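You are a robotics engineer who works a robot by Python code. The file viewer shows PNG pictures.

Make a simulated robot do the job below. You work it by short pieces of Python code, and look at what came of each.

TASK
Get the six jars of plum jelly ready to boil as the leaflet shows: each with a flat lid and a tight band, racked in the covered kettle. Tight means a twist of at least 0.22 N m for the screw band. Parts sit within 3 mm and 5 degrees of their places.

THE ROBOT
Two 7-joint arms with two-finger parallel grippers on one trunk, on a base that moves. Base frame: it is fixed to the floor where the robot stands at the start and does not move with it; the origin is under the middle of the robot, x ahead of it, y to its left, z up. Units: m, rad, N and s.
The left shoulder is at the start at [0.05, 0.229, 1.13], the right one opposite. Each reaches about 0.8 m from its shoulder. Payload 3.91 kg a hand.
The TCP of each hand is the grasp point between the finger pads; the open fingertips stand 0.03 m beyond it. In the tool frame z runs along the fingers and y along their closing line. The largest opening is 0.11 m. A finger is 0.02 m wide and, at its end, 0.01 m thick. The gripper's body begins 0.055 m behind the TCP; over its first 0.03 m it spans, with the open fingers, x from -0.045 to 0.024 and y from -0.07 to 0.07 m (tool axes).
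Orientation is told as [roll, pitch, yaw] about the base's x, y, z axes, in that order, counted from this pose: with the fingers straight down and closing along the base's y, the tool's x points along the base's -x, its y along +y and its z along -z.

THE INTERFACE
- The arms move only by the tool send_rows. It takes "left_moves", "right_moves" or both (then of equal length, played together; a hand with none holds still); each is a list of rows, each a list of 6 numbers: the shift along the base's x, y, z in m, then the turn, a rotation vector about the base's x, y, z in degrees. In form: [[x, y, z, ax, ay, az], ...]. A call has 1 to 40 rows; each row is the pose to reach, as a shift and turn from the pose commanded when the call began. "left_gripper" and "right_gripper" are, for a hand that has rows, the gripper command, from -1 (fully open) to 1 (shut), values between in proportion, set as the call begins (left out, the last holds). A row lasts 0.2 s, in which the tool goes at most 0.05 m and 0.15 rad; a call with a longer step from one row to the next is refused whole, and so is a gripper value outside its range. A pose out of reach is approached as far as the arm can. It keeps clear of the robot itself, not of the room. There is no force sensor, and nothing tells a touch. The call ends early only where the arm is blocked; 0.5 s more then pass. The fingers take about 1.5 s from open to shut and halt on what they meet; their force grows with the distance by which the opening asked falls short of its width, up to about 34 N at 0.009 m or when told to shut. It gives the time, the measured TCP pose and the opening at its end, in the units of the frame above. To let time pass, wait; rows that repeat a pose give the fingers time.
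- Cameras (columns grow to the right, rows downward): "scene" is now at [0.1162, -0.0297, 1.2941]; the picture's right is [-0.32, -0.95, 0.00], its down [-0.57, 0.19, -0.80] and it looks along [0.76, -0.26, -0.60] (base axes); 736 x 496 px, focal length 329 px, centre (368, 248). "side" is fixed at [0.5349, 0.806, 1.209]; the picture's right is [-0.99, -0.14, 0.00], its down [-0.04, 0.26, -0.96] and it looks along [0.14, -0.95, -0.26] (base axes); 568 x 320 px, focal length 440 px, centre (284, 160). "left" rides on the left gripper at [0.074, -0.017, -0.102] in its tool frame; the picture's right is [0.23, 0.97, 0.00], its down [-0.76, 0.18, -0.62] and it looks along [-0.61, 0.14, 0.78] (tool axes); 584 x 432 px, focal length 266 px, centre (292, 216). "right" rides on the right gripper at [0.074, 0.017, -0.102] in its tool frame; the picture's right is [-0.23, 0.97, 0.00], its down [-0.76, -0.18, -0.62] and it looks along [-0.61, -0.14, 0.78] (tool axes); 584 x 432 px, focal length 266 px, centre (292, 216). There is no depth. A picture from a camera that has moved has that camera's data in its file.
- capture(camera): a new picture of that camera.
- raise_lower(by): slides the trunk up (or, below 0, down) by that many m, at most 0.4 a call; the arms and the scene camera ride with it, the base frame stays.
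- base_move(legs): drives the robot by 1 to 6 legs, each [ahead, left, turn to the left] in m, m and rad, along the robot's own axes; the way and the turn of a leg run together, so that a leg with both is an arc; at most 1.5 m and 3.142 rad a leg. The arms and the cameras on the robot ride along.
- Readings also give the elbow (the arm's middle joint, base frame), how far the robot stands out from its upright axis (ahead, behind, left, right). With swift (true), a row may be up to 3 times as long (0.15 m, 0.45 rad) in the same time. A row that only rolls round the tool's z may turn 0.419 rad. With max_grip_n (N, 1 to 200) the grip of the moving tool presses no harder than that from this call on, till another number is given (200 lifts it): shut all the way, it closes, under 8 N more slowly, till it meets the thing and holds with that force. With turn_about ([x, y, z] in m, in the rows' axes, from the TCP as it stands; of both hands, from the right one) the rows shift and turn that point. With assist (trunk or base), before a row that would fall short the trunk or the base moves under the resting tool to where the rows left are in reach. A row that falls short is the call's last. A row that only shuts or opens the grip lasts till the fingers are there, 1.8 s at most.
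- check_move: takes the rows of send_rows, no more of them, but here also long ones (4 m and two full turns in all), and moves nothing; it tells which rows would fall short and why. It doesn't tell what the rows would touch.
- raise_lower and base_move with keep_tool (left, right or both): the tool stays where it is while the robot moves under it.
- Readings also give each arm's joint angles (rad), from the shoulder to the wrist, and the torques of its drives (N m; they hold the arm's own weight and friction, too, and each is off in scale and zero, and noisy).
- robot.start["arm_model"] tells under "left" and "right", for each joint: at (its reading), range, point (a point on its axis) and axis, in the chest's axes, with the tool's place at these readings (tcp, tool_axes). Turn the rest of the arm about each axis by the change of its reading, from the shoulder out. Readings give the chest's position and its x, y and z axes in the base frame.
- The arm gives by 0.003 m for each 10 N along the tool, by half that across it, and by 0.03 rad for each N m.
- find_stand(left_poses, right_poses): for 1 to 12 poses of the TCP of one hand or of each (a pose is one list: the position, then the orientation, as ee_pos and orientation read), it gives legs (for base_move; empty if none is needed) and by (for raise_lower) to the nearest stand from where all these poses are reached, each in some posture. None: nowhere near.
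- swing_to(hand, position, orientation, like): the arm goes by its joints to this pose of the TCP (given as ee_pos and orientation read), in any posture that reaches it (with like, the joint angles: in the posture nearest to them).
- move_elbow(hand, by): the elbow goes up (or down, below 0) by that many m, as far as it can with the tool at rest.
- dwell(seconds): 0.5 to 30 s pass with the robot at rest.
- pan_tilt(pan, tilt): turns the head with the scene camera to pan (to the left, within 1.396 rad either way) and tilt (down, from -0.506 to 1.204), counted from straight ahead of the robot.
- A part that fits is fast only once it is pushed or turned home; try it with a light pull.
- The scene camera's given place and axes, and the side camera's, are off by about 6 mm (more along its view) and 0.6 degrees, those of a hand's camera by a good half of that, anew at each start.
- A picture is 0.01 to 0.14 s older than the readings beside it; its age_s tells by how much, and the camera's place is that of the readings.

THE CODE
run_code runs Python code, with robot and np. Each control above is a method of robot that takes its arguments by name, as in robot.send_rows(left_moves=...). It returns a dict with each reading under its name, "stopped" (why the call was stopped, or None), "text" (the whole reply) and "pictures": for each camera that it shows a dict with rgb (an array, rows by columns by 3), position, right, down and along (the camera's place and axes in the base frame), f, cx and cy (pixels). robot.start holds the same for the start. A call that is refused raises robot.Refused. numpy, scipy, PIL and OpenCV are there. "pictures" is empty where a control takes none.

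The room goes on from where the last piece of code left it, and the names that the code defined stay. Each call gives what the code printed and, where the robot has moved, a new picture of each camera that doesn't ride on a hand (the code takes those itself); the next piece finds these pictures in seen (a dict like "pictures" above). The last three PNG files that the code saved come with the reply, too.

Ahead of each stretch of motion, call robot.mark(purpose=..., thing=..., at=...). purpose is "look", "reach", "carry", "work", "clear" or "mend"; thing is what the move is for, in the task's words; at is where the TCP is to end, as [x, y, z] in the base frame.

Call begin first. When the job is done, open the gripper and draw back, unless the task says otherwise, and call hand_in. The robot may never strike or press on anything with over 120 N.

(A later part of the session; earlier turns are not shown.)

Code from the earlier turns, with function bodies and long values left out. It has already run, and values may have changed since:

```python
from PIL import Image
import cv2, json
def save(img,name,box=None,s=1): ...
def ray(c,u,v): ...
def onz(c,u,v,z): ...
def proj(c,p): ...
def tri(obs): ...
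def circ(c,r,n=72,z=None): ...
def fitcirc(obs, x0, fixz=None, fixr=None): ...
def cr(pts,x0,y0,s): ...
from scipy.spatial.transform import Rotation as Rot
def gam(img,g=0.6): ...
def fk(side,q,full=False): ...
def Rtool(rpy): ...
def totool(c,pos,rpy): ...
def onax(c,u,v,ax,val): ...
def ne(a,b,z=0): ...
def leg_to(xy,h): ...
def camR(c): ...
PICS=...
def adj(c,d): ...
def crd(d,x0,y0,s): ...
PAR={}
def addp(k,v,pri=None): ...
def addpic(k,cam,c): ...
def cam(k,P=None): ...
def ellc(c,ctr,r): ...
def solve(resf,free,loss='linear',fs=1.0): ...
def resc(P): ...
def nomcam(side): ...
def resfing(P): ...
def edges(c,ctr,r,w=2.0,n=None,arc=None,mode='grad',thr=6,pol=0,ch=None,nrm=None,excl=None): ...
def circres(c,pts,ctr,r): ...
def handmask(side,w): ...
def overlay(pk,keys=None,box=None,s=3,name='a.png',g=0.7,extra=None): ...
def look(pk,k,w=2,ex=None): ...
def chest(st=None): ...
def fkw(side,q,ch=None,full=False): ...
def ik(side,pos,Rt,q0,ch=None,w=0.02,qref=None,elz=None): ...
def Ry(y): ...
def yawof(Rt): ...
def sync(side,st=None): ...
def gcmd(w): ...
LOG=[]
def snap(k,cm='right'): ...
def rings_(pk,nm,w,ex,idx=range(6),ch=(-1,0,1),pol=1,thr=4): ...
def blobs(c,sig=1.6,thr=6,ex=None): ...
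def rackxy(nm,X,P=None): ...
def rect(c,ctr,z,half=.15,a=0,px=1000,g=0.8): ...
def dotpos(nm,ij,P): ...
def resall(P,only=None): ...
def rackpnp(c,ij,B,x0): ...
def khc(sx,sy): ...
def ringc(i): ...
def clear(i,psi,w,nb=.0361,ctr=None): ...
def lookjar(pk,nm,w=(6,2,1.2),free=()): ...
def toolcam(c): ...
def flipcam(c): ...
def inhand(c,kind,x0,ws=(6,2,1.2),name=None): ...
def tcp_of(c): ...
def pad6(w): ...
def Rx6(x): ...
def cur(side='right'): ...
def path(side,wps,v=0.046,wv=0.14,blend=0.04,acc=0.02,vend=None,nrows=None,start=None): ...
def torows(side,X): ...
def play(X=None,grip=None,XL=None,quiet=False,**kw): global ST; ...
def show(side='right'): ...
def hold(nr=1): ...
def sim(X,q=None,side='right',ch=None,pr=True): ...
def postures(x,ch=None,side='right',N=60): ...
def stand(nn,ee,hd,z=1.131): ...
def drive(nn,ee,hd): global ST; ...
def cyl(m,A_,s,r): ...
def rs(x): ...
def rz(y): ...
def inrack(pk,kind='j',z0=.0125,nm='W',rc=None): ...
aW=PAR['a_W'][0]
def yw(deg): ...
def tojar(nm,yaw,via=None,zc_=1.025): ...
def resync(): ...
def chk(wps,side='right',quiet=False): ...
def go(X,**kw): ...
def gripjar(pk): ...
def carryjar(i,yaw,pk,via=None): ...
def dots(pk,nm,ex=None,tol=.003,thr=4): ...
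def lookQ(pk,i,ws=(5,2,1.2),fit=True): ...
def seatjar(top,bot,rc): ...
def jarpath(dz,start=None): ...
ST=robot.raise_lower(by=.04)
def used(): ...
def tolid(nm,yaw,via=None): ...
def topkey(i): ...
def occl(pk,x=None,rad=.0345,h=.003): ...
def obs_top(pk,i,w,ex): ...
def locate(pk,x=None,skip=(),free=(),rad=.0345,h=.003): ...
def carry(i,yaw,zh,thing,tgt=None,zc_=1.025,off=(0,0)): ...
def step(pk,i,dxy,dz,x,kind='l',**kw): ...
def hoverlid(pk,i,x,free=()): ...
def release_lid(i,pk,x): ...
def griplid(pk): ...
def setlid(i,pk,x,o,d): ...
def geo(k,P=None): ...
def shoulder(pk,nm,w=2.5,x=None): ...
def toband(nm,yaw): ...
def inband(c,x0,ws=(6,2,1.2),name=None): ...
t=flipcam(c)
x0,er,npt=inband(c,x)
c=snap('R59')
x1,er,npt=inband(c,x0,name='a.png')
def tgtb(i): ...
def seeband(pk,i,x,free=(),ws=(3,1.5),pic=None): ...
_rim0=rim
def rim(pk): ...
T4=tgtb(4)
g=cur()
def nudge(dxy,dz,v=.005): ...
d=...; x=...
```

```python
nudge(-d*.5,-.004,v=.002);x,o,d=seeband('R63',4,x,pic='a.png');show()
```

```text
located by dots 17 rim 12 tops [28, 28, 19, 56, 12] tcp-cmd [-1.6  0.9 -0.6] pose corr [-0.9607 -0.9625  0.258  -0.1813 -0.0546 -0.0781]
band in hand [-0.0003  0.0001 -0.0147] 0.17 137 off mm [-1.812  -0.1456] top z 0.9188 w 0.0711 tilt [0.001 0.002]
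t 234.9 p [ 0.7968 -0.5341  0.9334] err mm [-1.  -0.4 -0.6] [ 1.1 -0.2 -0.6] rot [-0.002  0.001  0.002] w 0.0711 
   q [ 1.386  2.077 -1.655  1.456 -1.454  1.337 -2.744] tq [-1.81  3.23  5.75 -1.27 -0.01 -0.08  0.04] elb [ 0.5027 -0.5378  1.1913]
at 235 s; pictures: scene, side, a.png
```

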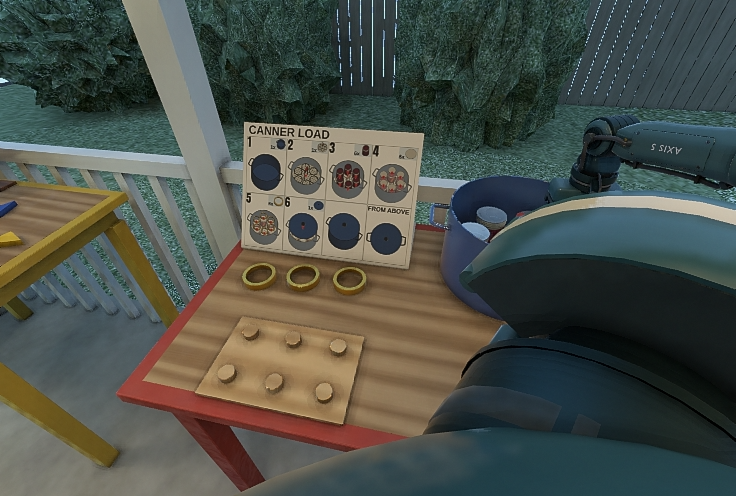

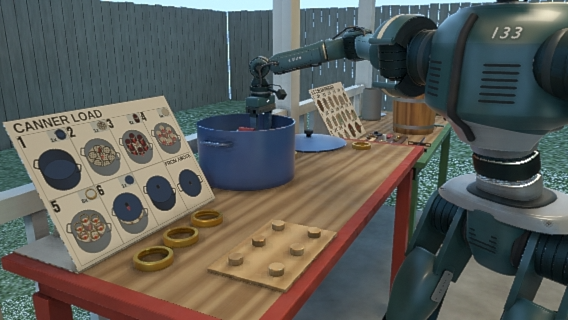

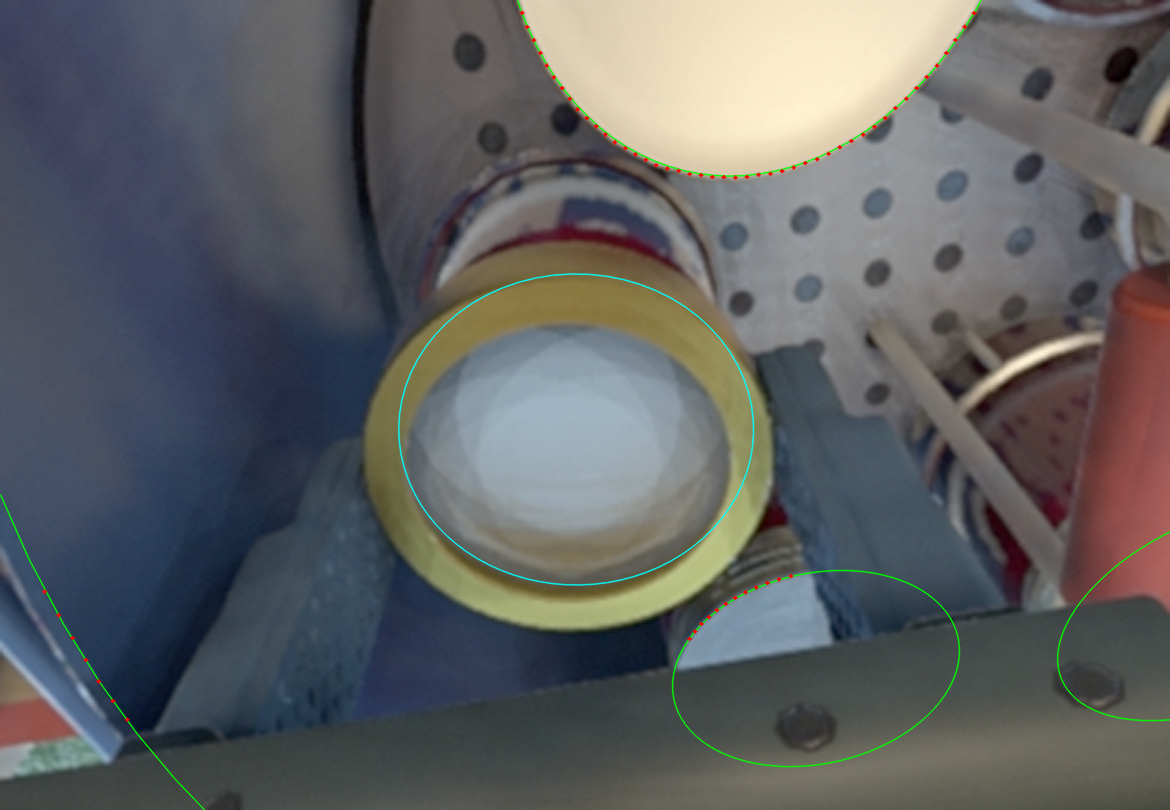

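```python
nudge(-d*.4,-.008,v=.003);x,o,d=seeband('R64',4,x,pic='a.png');show()
```

```text
located by dots 17 rim 0 tops [27, 15, 0, 56, 0] tcp-cmd [-1.5  0.5  2.5] pose corr [-0.1304 -0.7427 -1.6259  0.4593  1.3336 -1.4513]
band in hand [-0.0005  0.0001 -0.0143] 0.19 137 off mm [-1.1265 -0.4017] top z 0.9142 w 0.0711 tilt [-0.003  0.003]
t 235.9 p [ 0.7988 -0.5351  0.9294] err mm [ 0.2 -1.5  3.4] [-0.2 -0.5  3. ] rot [-0.002 -0.     0.002] w 0.0711 
   q [ 1.386  2.07  -1.672  1.445 -1.45   1.319 -2.747] tq [-2.47  1.47  3.54 -1.02  0.16 -0.35  0.05] elb [ 0.5065 -0.5344  1.1886]
at 236 s; pictures: scene, side, a.png
```

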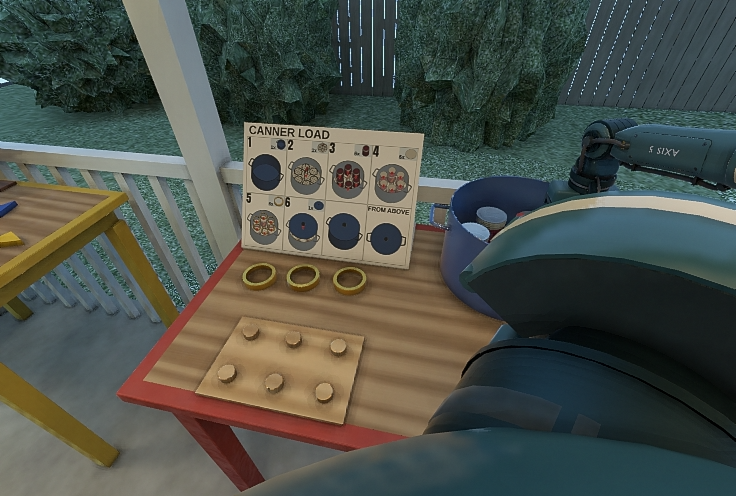

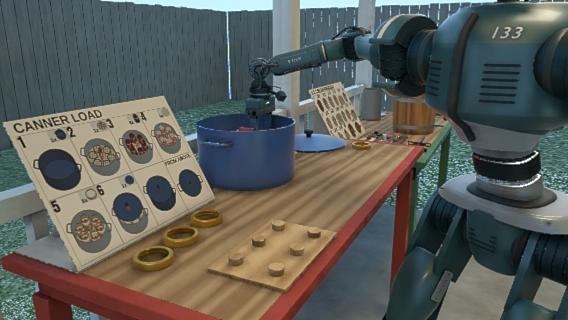

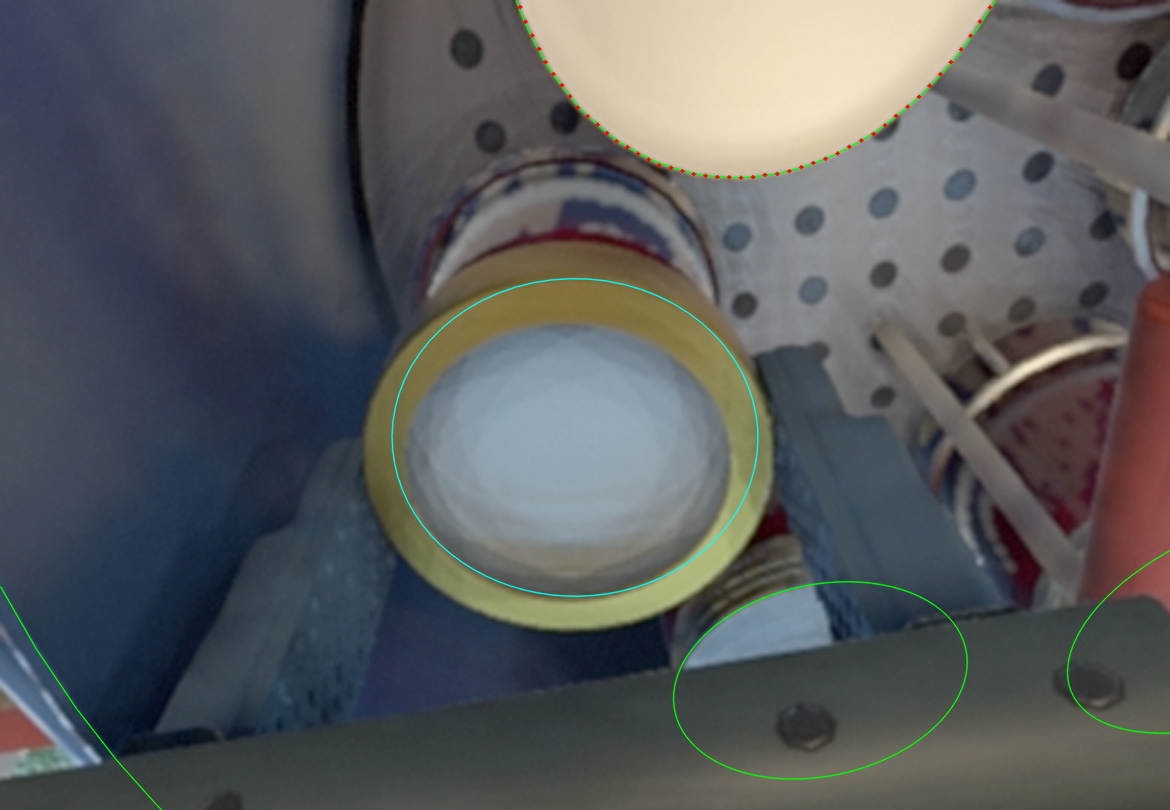

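```python
import inspect,time
show();print(ST['text']);print(cur(),np.degrees(cur()[3]-aW))
c=robot.capture(camera='right')['pictures']['right']
Image.fromarray(cv2.resize(gam(c['rgb'],.7),None,fx=2,fy=2,interpolation=cv2.INTER_CUBIC)).save('a.png')
```

```text
t 235.9 p [ 0.7988 -0.5351  0.9294] err mm [ 0.2 -1.5  3.4] [-0.2 -0.5  3. ] rot [-0.002 -0.     0.002] w 0.0711 
   q [ 1.386  2.07  -1.672  1.445 -1.45   1.319 -2.747] tq [-2.47  1.47  3.54 -1.02  0.16 -0.35  0.05] elb [ 0.5065 -0.5344  1.1886]
t: 235.9
left_ee_pos: [0.124, 0.4043, 1.0491]
left_orientation: [-0.001, -0.005, 1.172]
left_width: 0.11
left_joint angles: [1.85, 1.883, -1.52, 2.224, 1.695, -1.869, 0.812]
left_joint torques: [1.54, -2.59, 6.08, -1.17, -0.02, -0.05, 0.02]
left_elbow: [-0.1362, 0.2821, 1.1484]
right_ee_pos: [0.7988, -0.5351, 0.9294]
right_orientation: [-0.002, -0.001, -0.32]
right_width: 0.0711
right_joint angles: [1.386, 2.07, -1.672, 1.445, -1.45, 1.319, -2.747]
right_joint torques: [-2.47, 1.47, 3.54, -1.02, 0.16, -0.35, 0.05]
right_elbow: [0.5065, -0.5344, 1.1886]
right joints allow a turn about the tool's z of: [5.76, -0.175]
trunk travel left (down, up): [-0.387, 0.116]
robot x, y, heading: [0.2317, -0.1011, 0.721]
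stands out: [0.299, 0.295, 0.588, 0.751]
chest position: [0.2294, -0.0982, 1.1685]
chest axes: [[0.7532, 0.6578, 0.0002], [-0.6578, 0.7532, -0.0008], [-0.0007, 0.0005, 1.0]]
head pan, tilt: [-0.85, 0.7]
[ 0.7986 -0.5336  0.926  -0.3218  0.      0.    ] 0.0
at 236 s; pictures: a.png
```

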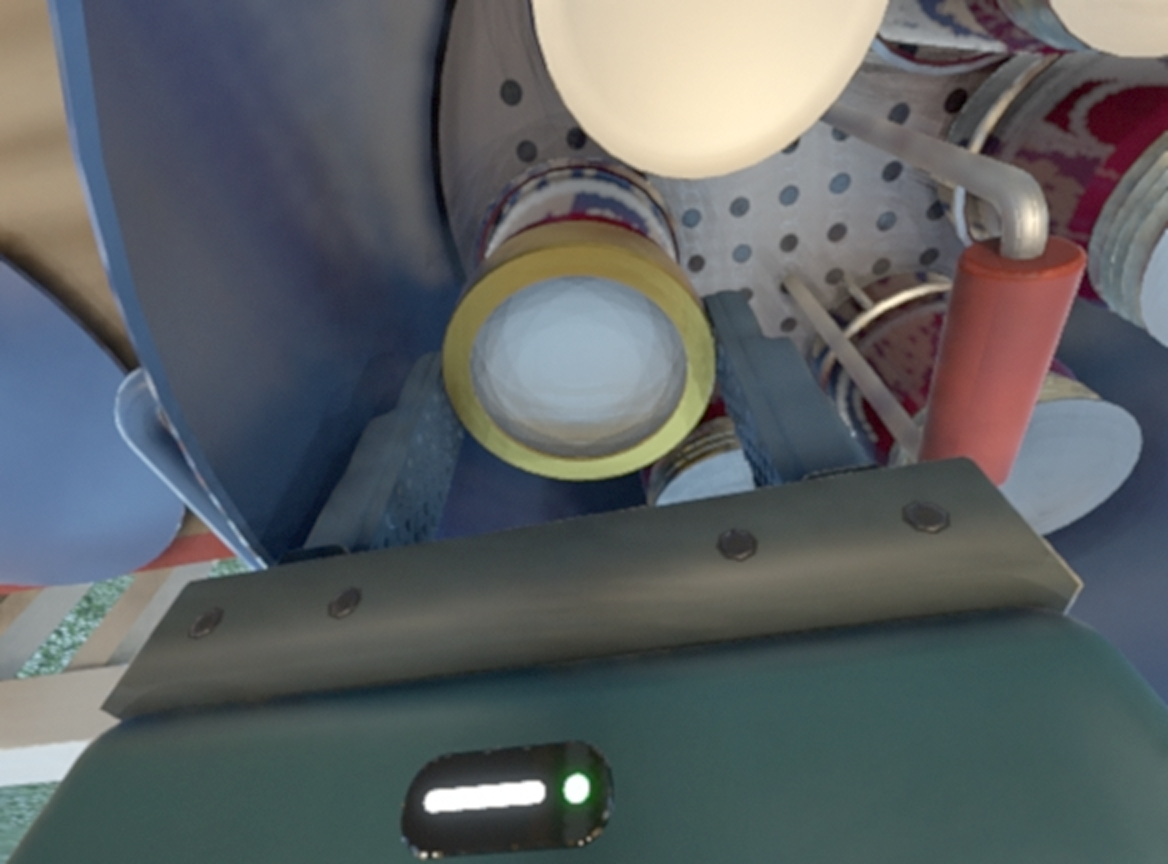

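```python
def twist(ddeg,dz,xb=None,wv=.14,acc=.02,vend=.012,**kw):
    g=cur();h=g.copy();h[3]+=np.radians(ddeg);h[2]+=dz
    X=path('right',[h],v=.046,wv=wv,acc=acc,vend=vend)
    if xb is not None:
        o_=g[:3]+Rx6(g)@xb
        for r_ in X: r_[:2]=(o_-Rx6(r_)@xb)[:2]
    go(X,**kw);return len(X)
robot.mark(purpose='work',thing='screw band',at=[0.7986,-0.5336,0.924])
xb=np.array([x[0],x[1],0.])
print(twist(-180,-.0035,xb=xb,grip=1,max_grip_n=200))
c=snap('R65')
Image.fromarray(cv2.resize(gam(c['rgb'],.7),None,fx=2,fy=2,interpolation=cv2.INTER_CUBIC)).save('a.png')
print(inband(c,x,ws=(3,1.5)))
```

```text
t 241.4 p [ 0.7994 -0.5335  0.9259] err mm [-0.2  0.2  3.4] [0.5 0.6 3.4] rot [0.003 0.002 0.003] w 0.0706 
   q [ 1.244  2.056 -1.625  1.429 -1.36   1.258  0.372] tq [-2.24  2.78  3.71 -1.3   0.01 -0.66  0.13] elb [ 0.5132 -0.5317  1.2071]
26
(array([-0.0007,  0.0002, -0.014 ]), 0.21, 137)
at 241 s; pictures: scene, side, a.png
```

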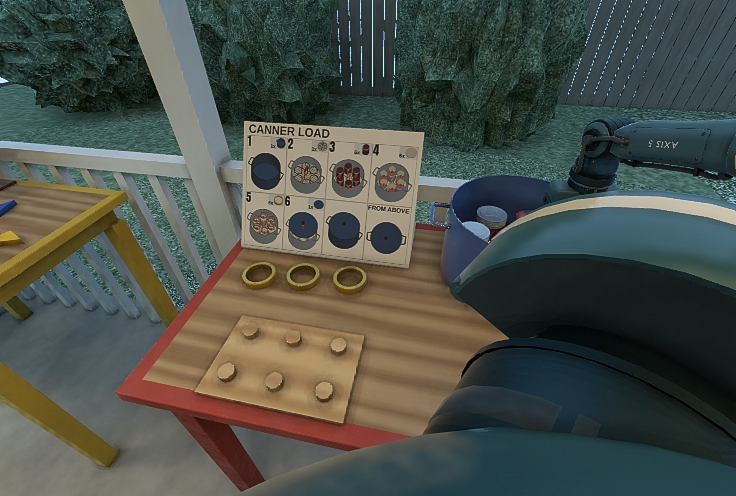

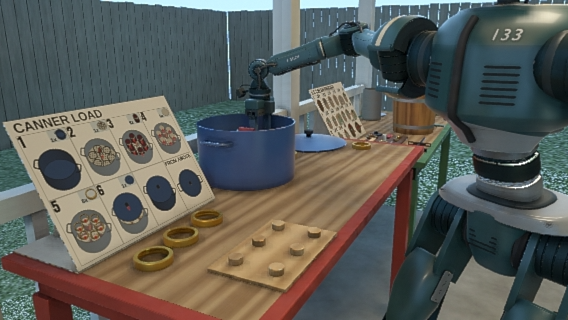

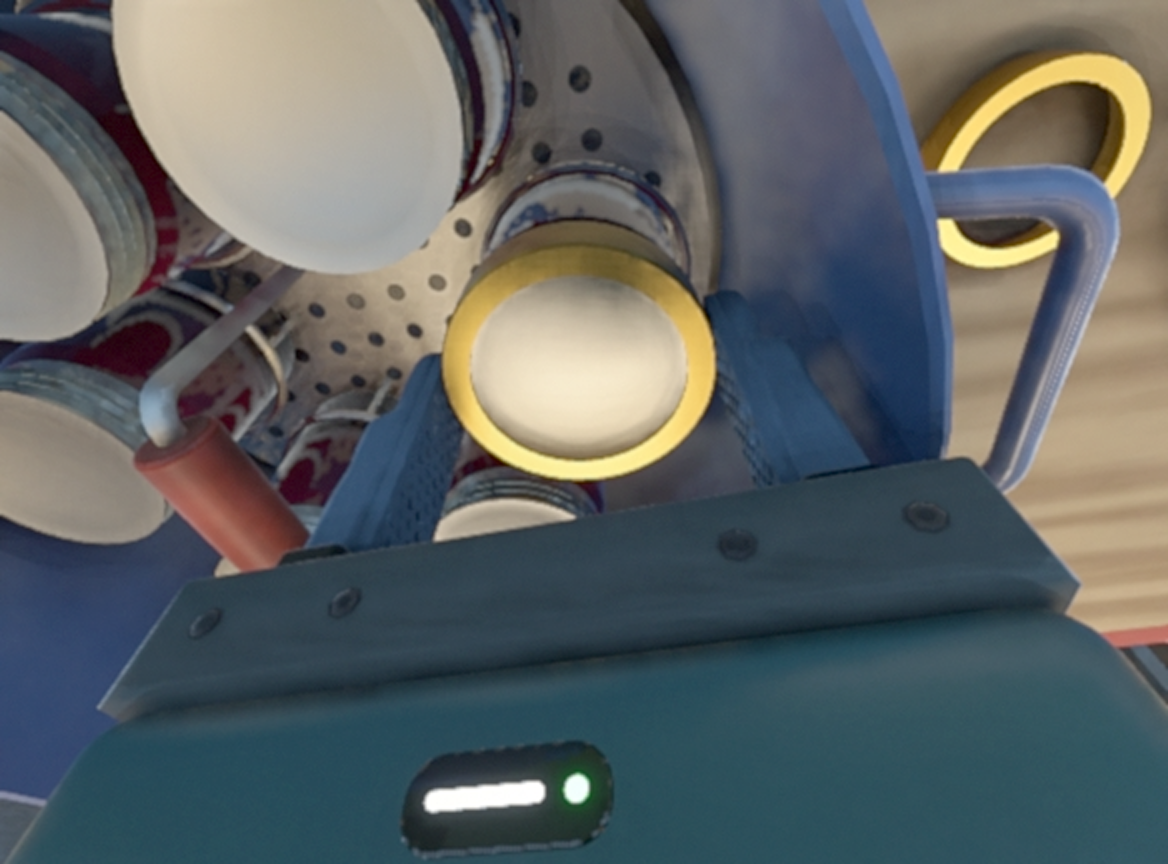

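```python
xb=np.array([-.0007,.0002,0.])
print(twist(-90,-.005,xb=xb))
c=snap('R66')
Image.fromarray(cv2.resize(gam(c['rgb'],.7),None,fx=2,fy=2,interpolation=cv2.INTER_CUBIC)).save('a.png')
print(inband(c,x,ws=(3,1.5)))
print(ST["right joints allow a turn about the tool's z of"])
```

```text
t 244.6 p [ 0.8004 -0.5337  0.9259] err mm [1.6 0.7 8.4] [-0.5  0.5  5.8] rot [ 0.002 -0.005  0.001] w 0.0706 
   q [ 1.11   2.056 -1.583  1.433 -1.283  1.187  1.929] tq [-3.11  3.33  0.54 -1.38 -0.12 -0.34  0.14] elb [ 0.5191 -0.5277  1.2187]
15
(array([-0.0006,  0.0002, -0.0142]), 0.28, 137)
[1.047, -4.887]
at 245 s; pictures: scene, side, a.png
```

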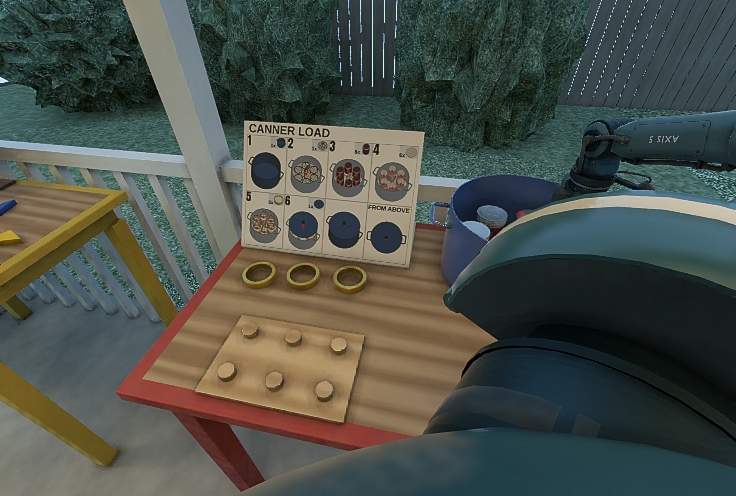

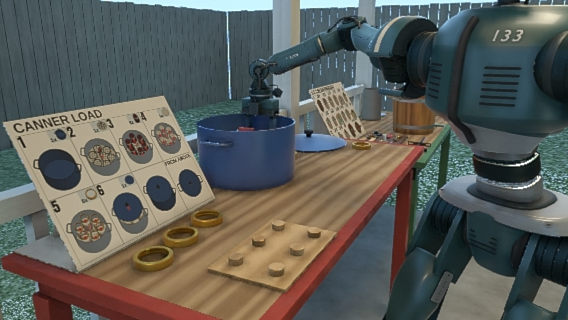

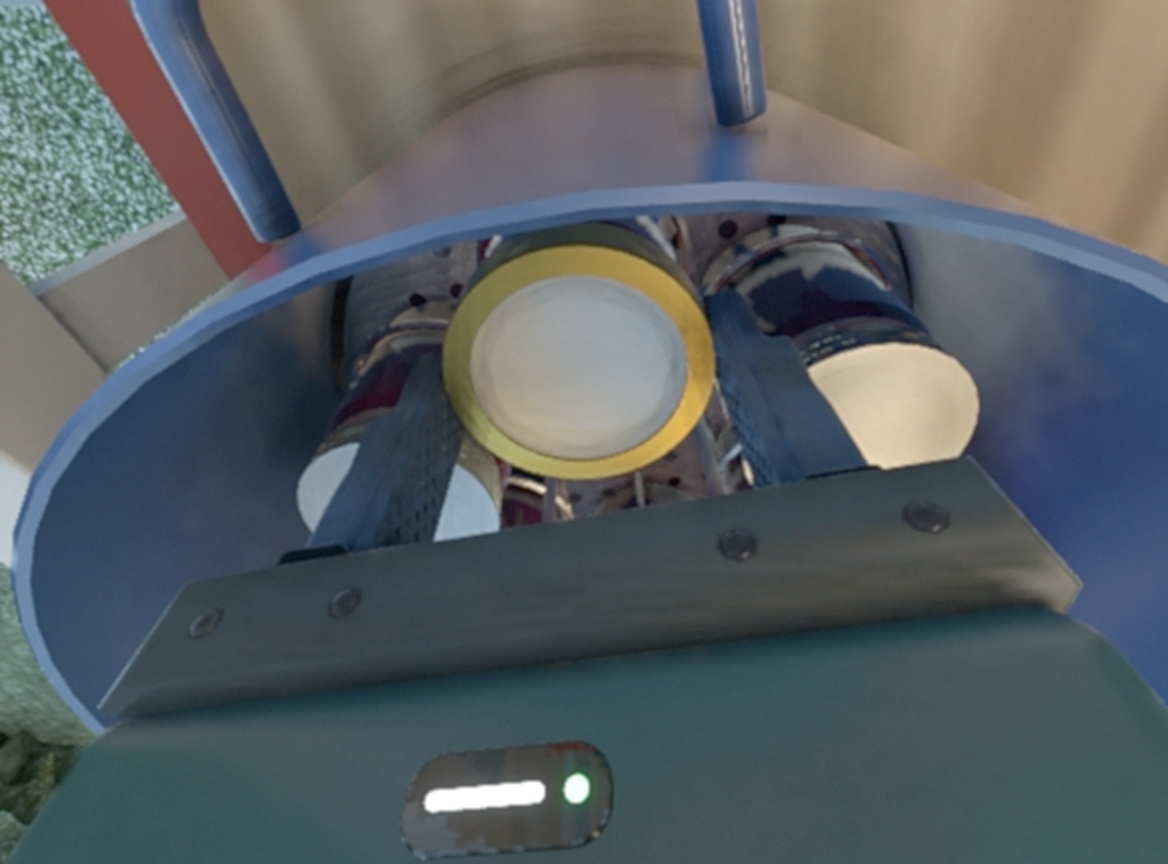

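```python
for pk,xx in (('R65',np.array([-0.0007,0.0002,-0.014])),('R66',np.array([-0.0006,0.0002,-0.0142]))):
    p,Rt=locate(pk,xx,skip=(4,),rad=.0375,h=.016);o=p+Rt@xx
    print(pk,p,o,(o[:2]-tgtb(4))*1e3,Rt[:2,2])
for s_,f_ in LOG[-8:]:
    p2,_=fkw('right',np.array(s_['right_joint angles']))
    print(s_['t'],s_['right_ee_pos'],p2,f_['right']['p'],s_['right_joint torques'],s_['chest position'])
```

```text
located by dots 18 rim 8 tops [43, 41, 0, 0, 71] tcp-cmd [0.8 0.9 8.4] pose corr [ 0.1447 -1.4195  0.1017 -0.7337 -0.8169 -0.6133]
R65 [ 0.7996 -0.5335  0.9259] [ 0.8002 -0.5339  0.9119] [ 2.3774 -1.3554] [ 0.0003 -0.0038]
  located by dots 4 rim 0 tops [0, 0, 0, 34, 24] tcp-cmd [-0.7 -0.   8.2] pose corr [ 0.2361 -1.3918 -1.4455  0.2617 -0.2555  1.023 ]
R66 [ 0.7981 -0.5345  0.9257] [ 0.7978 -0.535   0.9115] [-0.0093 -2.4389] [-0.0045 -0.0006]
228.9 [0.7641, -0.1999, 0.9912] [ 0.7623 -0.1992  0.9904] [ 0.765 -0.2    0.99 ] [5.64, 3.31, 5.69, -0.79, -0.04, -0.04, 0.07] [0.2306, -0.0987, 1.1648]
232.6 [0.7971, -0.5315, 0.9442] [ 0.7947 -0.5316  0.9394] [ 0.7978 -0.5325  0.9435] [-1.59, 3.23, 5.87, -1.09, -0.09, -0.09, 0.08] [0.2312, -0.0993, 1.1676]
233.5 [0.8013, -0.5325, 0.938] [ 0.7987 -0.5319  0.9345] [ 0.7996 -0.5334  0.939 ] [-1.66, 2.55, 5.65, -1.55, -0.09, -0.05, 0.08] [0.2312, -0.0993, 1.1676]
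234.2 [0.8001, -0.5339, 0.9371] [ 0.7973 -0.5338  0.9333] [ 0.7981 -0.5343  0.938 ] [-1.61, 3.1, 6.04, -1.57, 0.0, 0.05, 0.02] [0.2313, -0.0993, 1.1676]
234.9 [0.7968, -0.5341, 0.9334] [ 0.7952 -0.5326  0.9292] [ 0.7978 -0.5337  0.934 ] [-1.81, 3.23, 5.75, -1.27, -0.01, -0.08, 0.04] [0.2312, -0.0993, 1.1676]
235.9 [0.7988, -0.5351, 0.9294] [ 0.7965 -0.534   0.9239] [ 0.7986 -0.5336  0.926 ] [-2.47, 1.47, 3.54, -1.02, 0.16, -0.35, 0.05] [0.2294, -0.0982, 1.1685]
241.4 [0.7994, -0.5335, 0.9259] [ 0.7981 -0.534   0.924 ] [ 0.7996 -0.5337  0.9225] [-2.24, 2.78, 3.71, -1.3, 0.01, -0.66, 0.13] [0.2296, -0.0972, 1.1653]
244.6 [0.8004, -0.5337, 0.9259] [ 0.7984 -0.534   0.9233] [ 0.7988 -0.5344  0.9175] [-3.11, 3.33, 0.54, -1.38, -0.12, -0.34, 0.14] [0.2275, -0.0981, 1.1634]
at 245 s; pictures: none, as the robot has not moved
```

```python
prev=None;rows=[]
for s_,f_ in LOG:
    q=np.array(s_['right_joint angles']);tq=np.array(s_['right_joint torques'])
    if prev is not None and 'right' in f_:
        er=Rot.from_matrix(Rtool(s_['right_orientation'])@f_['right']['R'].T).as_rotvec()
        rows.append((s_['t'],q[6]-prev[6],tq[6],er[2],s_['right_width']))
    prev=q
rows=np.array(rows)
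for lo,hi in((-9,-.3),(-.3,-.02),(-.02,.02),(.02,.3),(.3,9)):
    m=(rows[:-2,1]>lo)&(rows[:-2,1]<=hi);print(lo,hi,m.sum(),rows[:-2][m,2].mean().round(3),rows[:-2][m,2].std().round(3),rows[:-2][m,3].mean().round(4),rows[:-2][m,3].std().round(4))
print(list(PICS.keys()))
c=PICS['R65'][1]
Image.fromarray(cv2.resize(gam(c['rgb'],.8)[15:145,450:584],None,fx=7,fy=7,interpolation=cv2.INTER_CUBIC)).save('a.png')
ims=[cv2.resize(gam(PICS[k][1]['rgb'],.8)[70:250,205:375],None,fx=3,fy=3,interpolation=cv2.INTER_CUBIC) for k in('R61','R62','R63','R64','R65','R66')]
Image.fromarray(np.vstack([np.hstack(ims[:3]),np.hstack(ims[3:])])).save('b.png')
```

```text
-9 -0.3 14 0.072 0.033 0.0007 0.0024
-0.3 -0.02 3 0.053 0.031 0.0005 0.0013
-0.02 0.02 52 0.068 0.035 0.0006 0.003
0.02 0.3 19 0.058 0.033 -0.0139 0.2217
0.3 9 11 0.064 0.037 0.003 0.0032
['S', 'S2', 'D', 'L', 'R', 'L2', 'R2', 'R3', 'S3', 'R4', 'R5', 'S5', 'D5', 'R6', 'R7', 'R8', 'R9', 'R10', 'S6', 'R11', 'R12', 'R13', 'R14', 'R15', 'R16', 'R17', 'R18', 'R19', 'R20', 'R21', 'R22', 'R23', 'R24', 'R25', 'R26', 'R27', 'R28', 'R29', 'R30', 'R31', 'R32', 'R33', 'R34', 'R35', 'R36', 'R37', 'R38', 'R39', 'R40', 'R41', 'R41g', 'R42', 'R43a', 'R43b', 'R43c', 'R44', 'R44g', 'R45', 'R46b', 'R46c', 'R47', 'R47g', 'R48', 'R49b', 'R49c', 'R50', 'R50g', 'R51', 'R52a', 'R52b', 'R52c', 'R53', 'R53g', 'R54', 'R55a', 'R55b', 'R55c', 'R56', 'R57', 'R58', 'R59', 'R60', 'R61', 'R62', 'R63', 'R64', 'R65', 'R66']
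at 245 s; pictures: a.png, b.png
```

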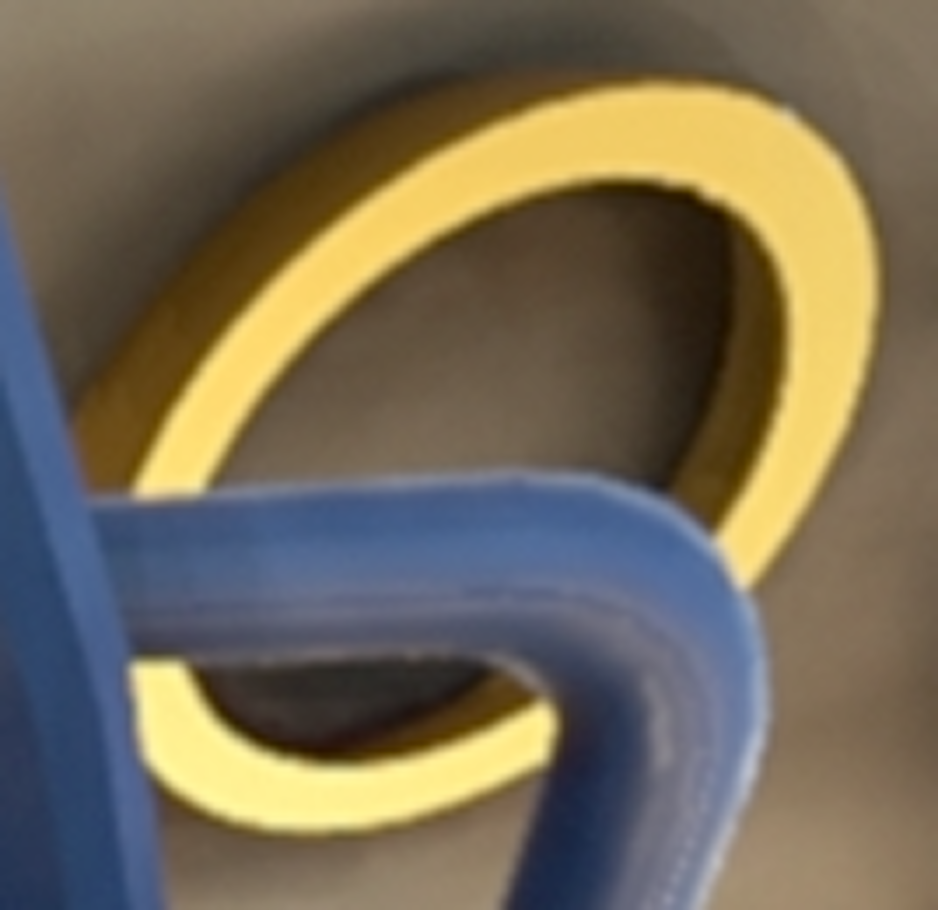

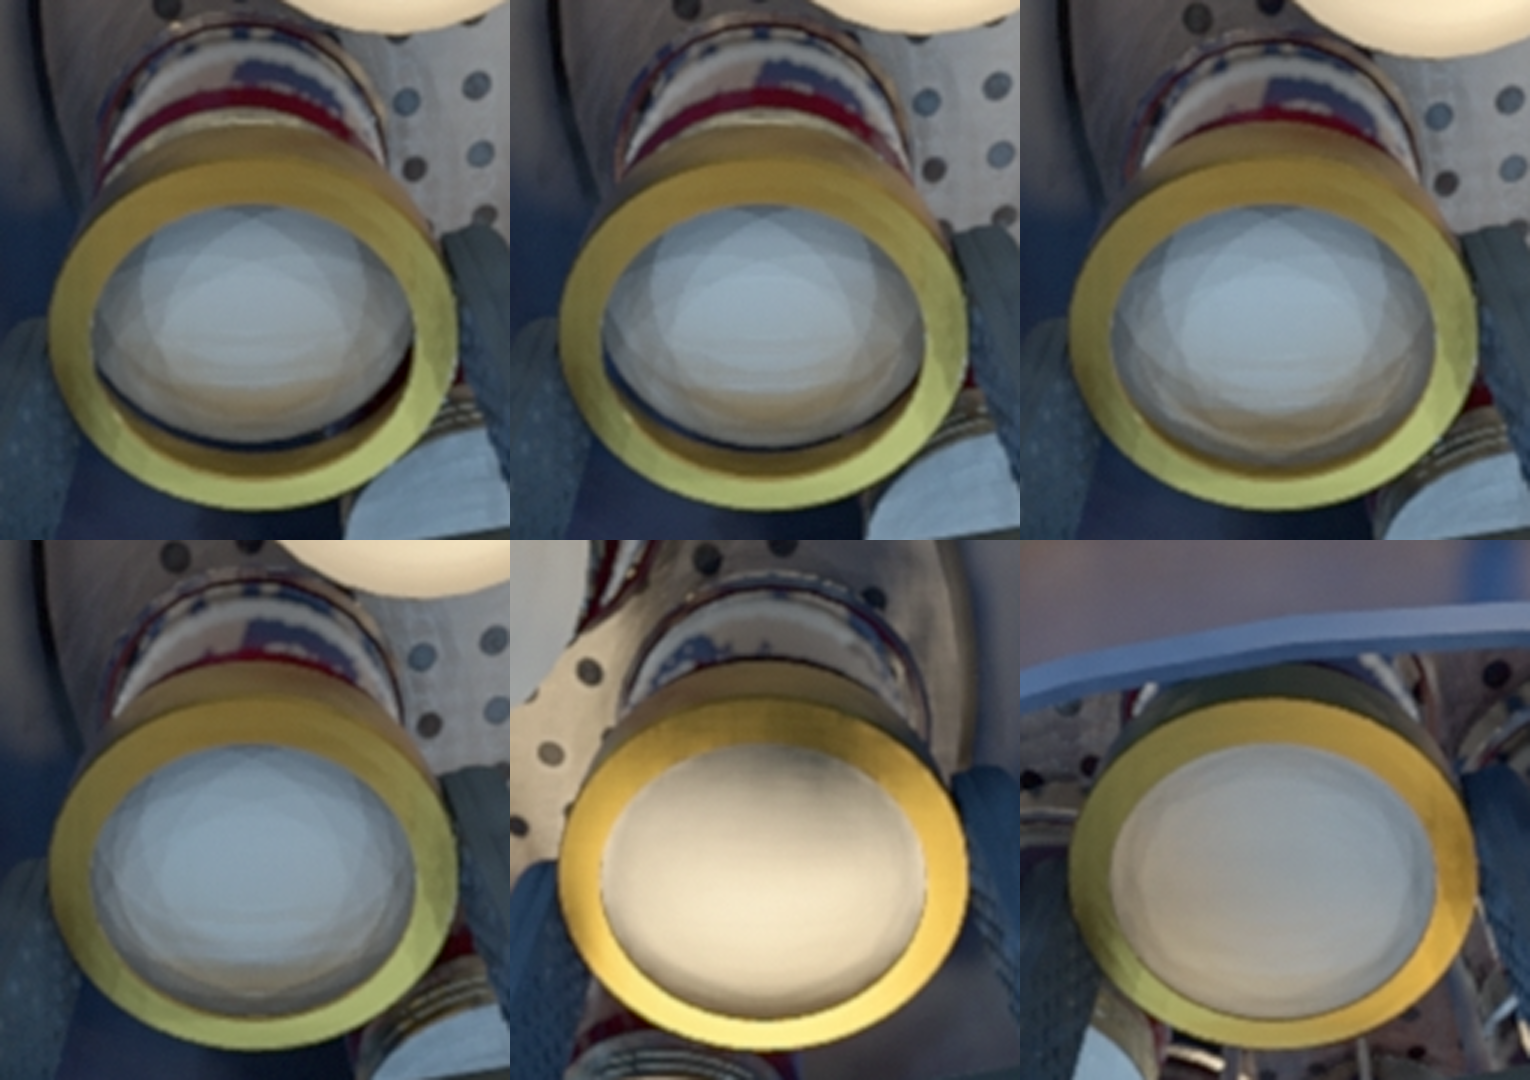

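```python
def topview(pk,xx,zoff=0,R_=.04,N=400,navg=None):
    c=PICS[pk][1];t=flipcam(c);g_=np.linspace(-R_,R_,N);U,V=np.meshgrid(g_,g_)
    Rz=rz(-c['cmd']['yaw'])
    P=np.stack([U.ravel(),V.ravel(),0*U.ravel()],1)
    Rt=Rx6(np.r_[0,0,0,c['cmd']['yaw'],0,0])@np.diag([-1,1,-1])
    P=P@Rt+xx+[0,0,-zoff]
    q=proj(t,P).reshape(N,N,2).astype(np.float32)-.5
    return cv2.remap((c['rgb'] if navg is None else navg).astype(np.float32),q[...,0],q[...,1],cv2.INTER_CUBIC)
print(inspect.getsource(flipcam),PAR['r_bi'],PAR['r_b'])
av=np.mean([robot.capture(camera='right')['pictures']['right']['rgb'].astype(float) for _ in range(8)],0)
out=[]
for pk,h_,a_ in(('R62',.0155,None),('R63',.012,None),('R64',.0072,None),('R65',.004,None),('R66',.003,None),('R66',.003,av)):
    xx=inband(PICS[pk][1],x,ws=(3,1.5))[0]
    im=topview(pk,xx,h_,navg=a_).mean(2);g1=cv2.GaussianBlur(im,(0,0),2.5);gy,gx=np.gradient(g1);m=np.hypot(gx,gy)/g1
    out.append(np.clip(m*255/.008,0,255).astype(np.uint8))
Image.fromarray(np.vstack([np.hstack(out[:3]),np.hstack(out[3:])])).save('b.png')
```

```text
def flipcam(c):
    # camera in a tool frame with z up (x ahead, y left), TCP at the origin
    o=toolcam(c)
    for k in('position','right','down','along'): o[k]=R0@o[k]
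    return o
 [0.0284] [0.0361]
at 245 s; pictures: b.png
```

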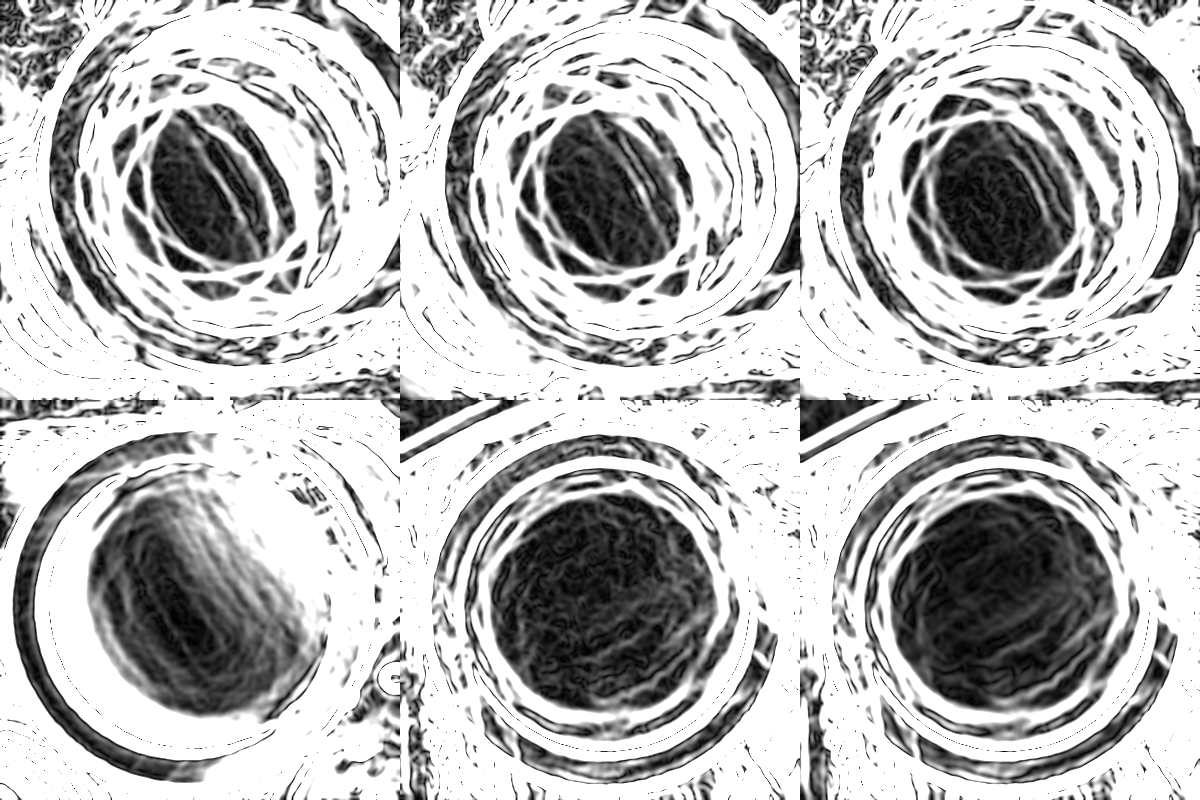

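```python
print(ringc(4),tgtb(4),cur())
def rollrows(g,dang,step=.40):
    n_=int(np.ceil(abs(dang)/step+1.2))
    while True:
        w_=np.minimum(1,np.minimum(np.arange(1,n_+1),np.arange(n_,0,-1))/2.5);w_=w_/w_.sum()*abs(dang)
        if w_.max()<=step: break
        n_+=1
    X=np.tile(g,(n_,1));X[:,3]+=np.sign(dang)*np.cumsum(w_);return X
def rewind(back,lift,zg,xy=None,wo=.079):
    g=cur();a=g.copy();a[2]=zg+lift
    if xy is not None: a[:2]=xy
    up=path('right',[a],v=.02,acc=.012,vend=.012);ro=rollrows(a,np.radians(back));b=ro[-1].copy();b[2]=zg
    dn=path('right',[b],v=.02,acc=.008,vend=.005,start=ro[-1])
    X=np.vstack([hold(1),up,ro,dn]);print('rows',len(up),len(ro),len(dn));go(X,grip=gcmd(wo))
robot.mark(purpose='work',thing='screw band',at=[0.7985,-0.5335,0.9255])
g=cur();g[2]=.9245;go(path('right',[g],v=.006,acc=.006,vend=.004))
rewind(180,.019,.9255,xy=np.array([.7985,-.5335]))
c=snap('R67')
Image.fromarray(cv2.resize(gam(c['rgb'],.7),None,fx=2,fy=2,interpolation=cv2.INTER_CUBIC)).save('a.png')
x=np.array([0,0,-.016]);x,o,d=seeband('R67',4,x,ws=(5,2,1.2))
```

```text
[ 0.7972 -0.534 ] [ 0.7978 -0.5325] [ 0.7988 -0.5344  0.9175 -5.0342  0.      0.    ]
t 245.8 p [ 0.8004 -0.5342  0.926 ] err mm [1.6 0.2 1.5] [ 1.9 -0.7  1.7] rot [ 0.002 -0.005  0.001] w 0.0706 
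   q [ 1.159  2.058 -1.606  1.438 -1.312  1.201  1.937] tq [-1.42  6.61  5.09 -2.5  -0.16 -0.1   0.04] elb [ 0.5149 -0.5327  1.2178]
rows 3 10 4
t 250.3 p [ 0.7982 -0.535   0.9252] err mm [-0.3 -1.5 -0.3] [-2.1 -1.6  0.4] rot [-0.007  0.002  0.003] w 0.0786 
   q [ 1.328  2.068 -1.658  1.447 -1.419  1.292 -1.18 ] tq [-2.03  3.09  5.82 -1.65 -0.06 -0.04  0.09] elb [ 0.5071 -0.5326  1.1975]
  located by dots 12 rim 1 tops [0, 0, 0, 120, 84] tcp-cmd [-1.3  0.3  0.3] pose corr [-0.8747 -0.7651 -1.1283 -0.5756  0.1766  1.0024]
band in hand [-0.0006  0.0021 -0.0151] 0.28 147 off mm [ 1.5121 -0.8078] top z 0.9107 w 0.0786 tilt [0.001 0.003]
at 250 s; pictures: scene, side, a.png
```

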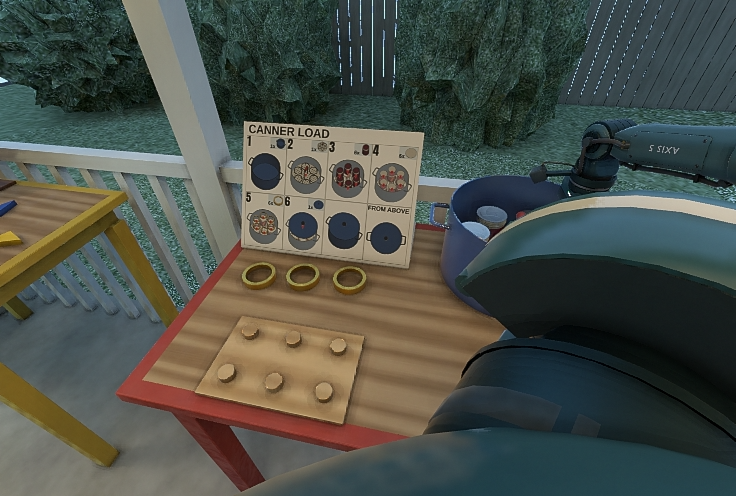

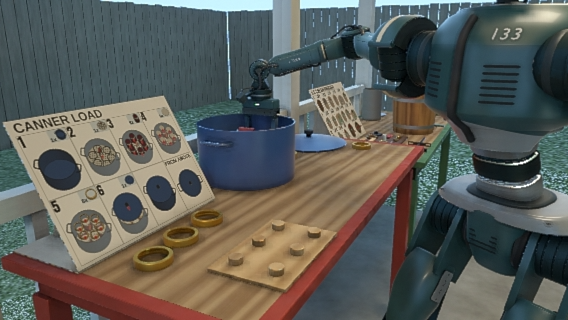

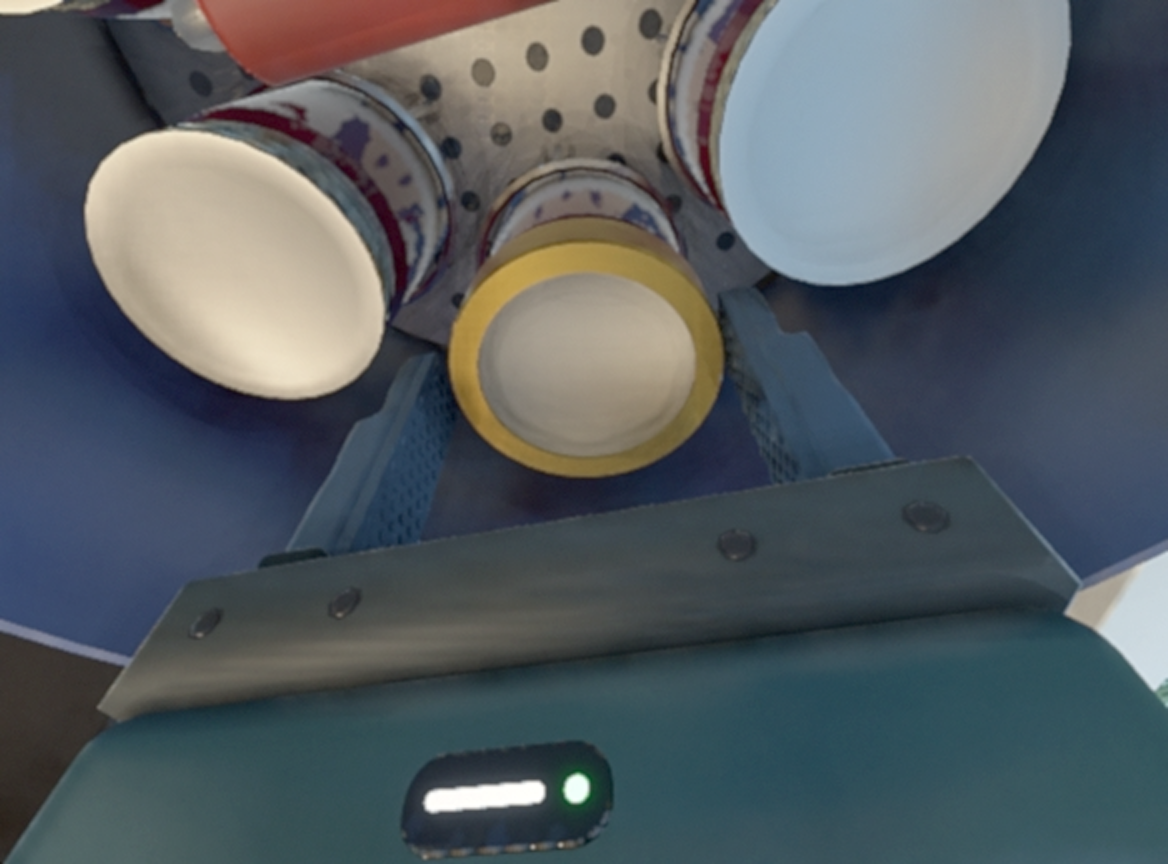

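```python
def stroke(ddeg,dz,dxy=(0,0),pre=.5,wv=.14,vend=.008,shut=True,**kw):
    g=cur();h=g.copy();h[3]+=np.radians(ddeg)
    X=path('right',[h],v=.046,wv=wv,acc=.015,vend=vend);N=len(X);k=np.arange(1,N+1)
    X[:,2]+=dz*(pre*np.minimum(1,k/3)+(1-pre)*k/N);X[:,:2]+=np.minimum(1,k/3)[:,None]*np.array(dxy)
    if shut: go(np.vstack([hold(1),X]),grip=1,max_grip_n=200,**kw)
    else: go(X,**kw)
def shadow(pk,xx,h_=.002):
    im=topview(pk,xx,h_).mean(2);g1=cv2.GaussianBlur(im,(0,0),2.);gy,gx=np.gradient(g1);m=np.hypot(gx,gy)/g1
    return np.clip(m*255/.012,0,255).astype(np.uint8)
stroke(-100,-.009,dxy=(.0006,0))
x,o,d=seeband('R68',4,x,ws=(4,2,1.2))
c=PICS['R68'][1]
Image.fromarray(cv2.resize(gam(c['rgb'],.7),None,fx=2,fy=2,interpolation=cv2.INTER_CUBIC)).save('a.png')
Image.fromarray(np.hstack([shadow(k,inband(PICS[k][1],x,ws=(4,2,1.2))[0]) for k in('R66','R67','R68')])).save('b.png')
```

```text
t 254.5 p [ 0.7993 -0.5341  0.9249] err mm [ 0.2 -0.6  8.4] [ 0.2 -1.5  7.5] rot [0.003 0.002 0.005] w 0.0708 
   q [ 1.211  2.056 -1.62   1.429 -1.339  1.236  0.539] tq [-3.53  3.1   0.48 -0.72 -0.12 -0.26  0.21] elb [ 0.5141 -0.5306  1.2066]
  located by dots 14 rim 17 tops [52, 32, 0, 0, 62] tcp-cmd [-0.7  1.1  6.3] pose corr [ 0.048  -1.0612  0.425  -0.2104 -0.6023  0.4216]
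band in hand [-0.0009  0.0001 -0.0143] 0.31 132 off mm [ 1.2773 -0.4031] top z 0.9085 w 0.0708 tilt [ 0.001 -0.003]
at 255 s; pictures: scene, side, a.png, b.png
```

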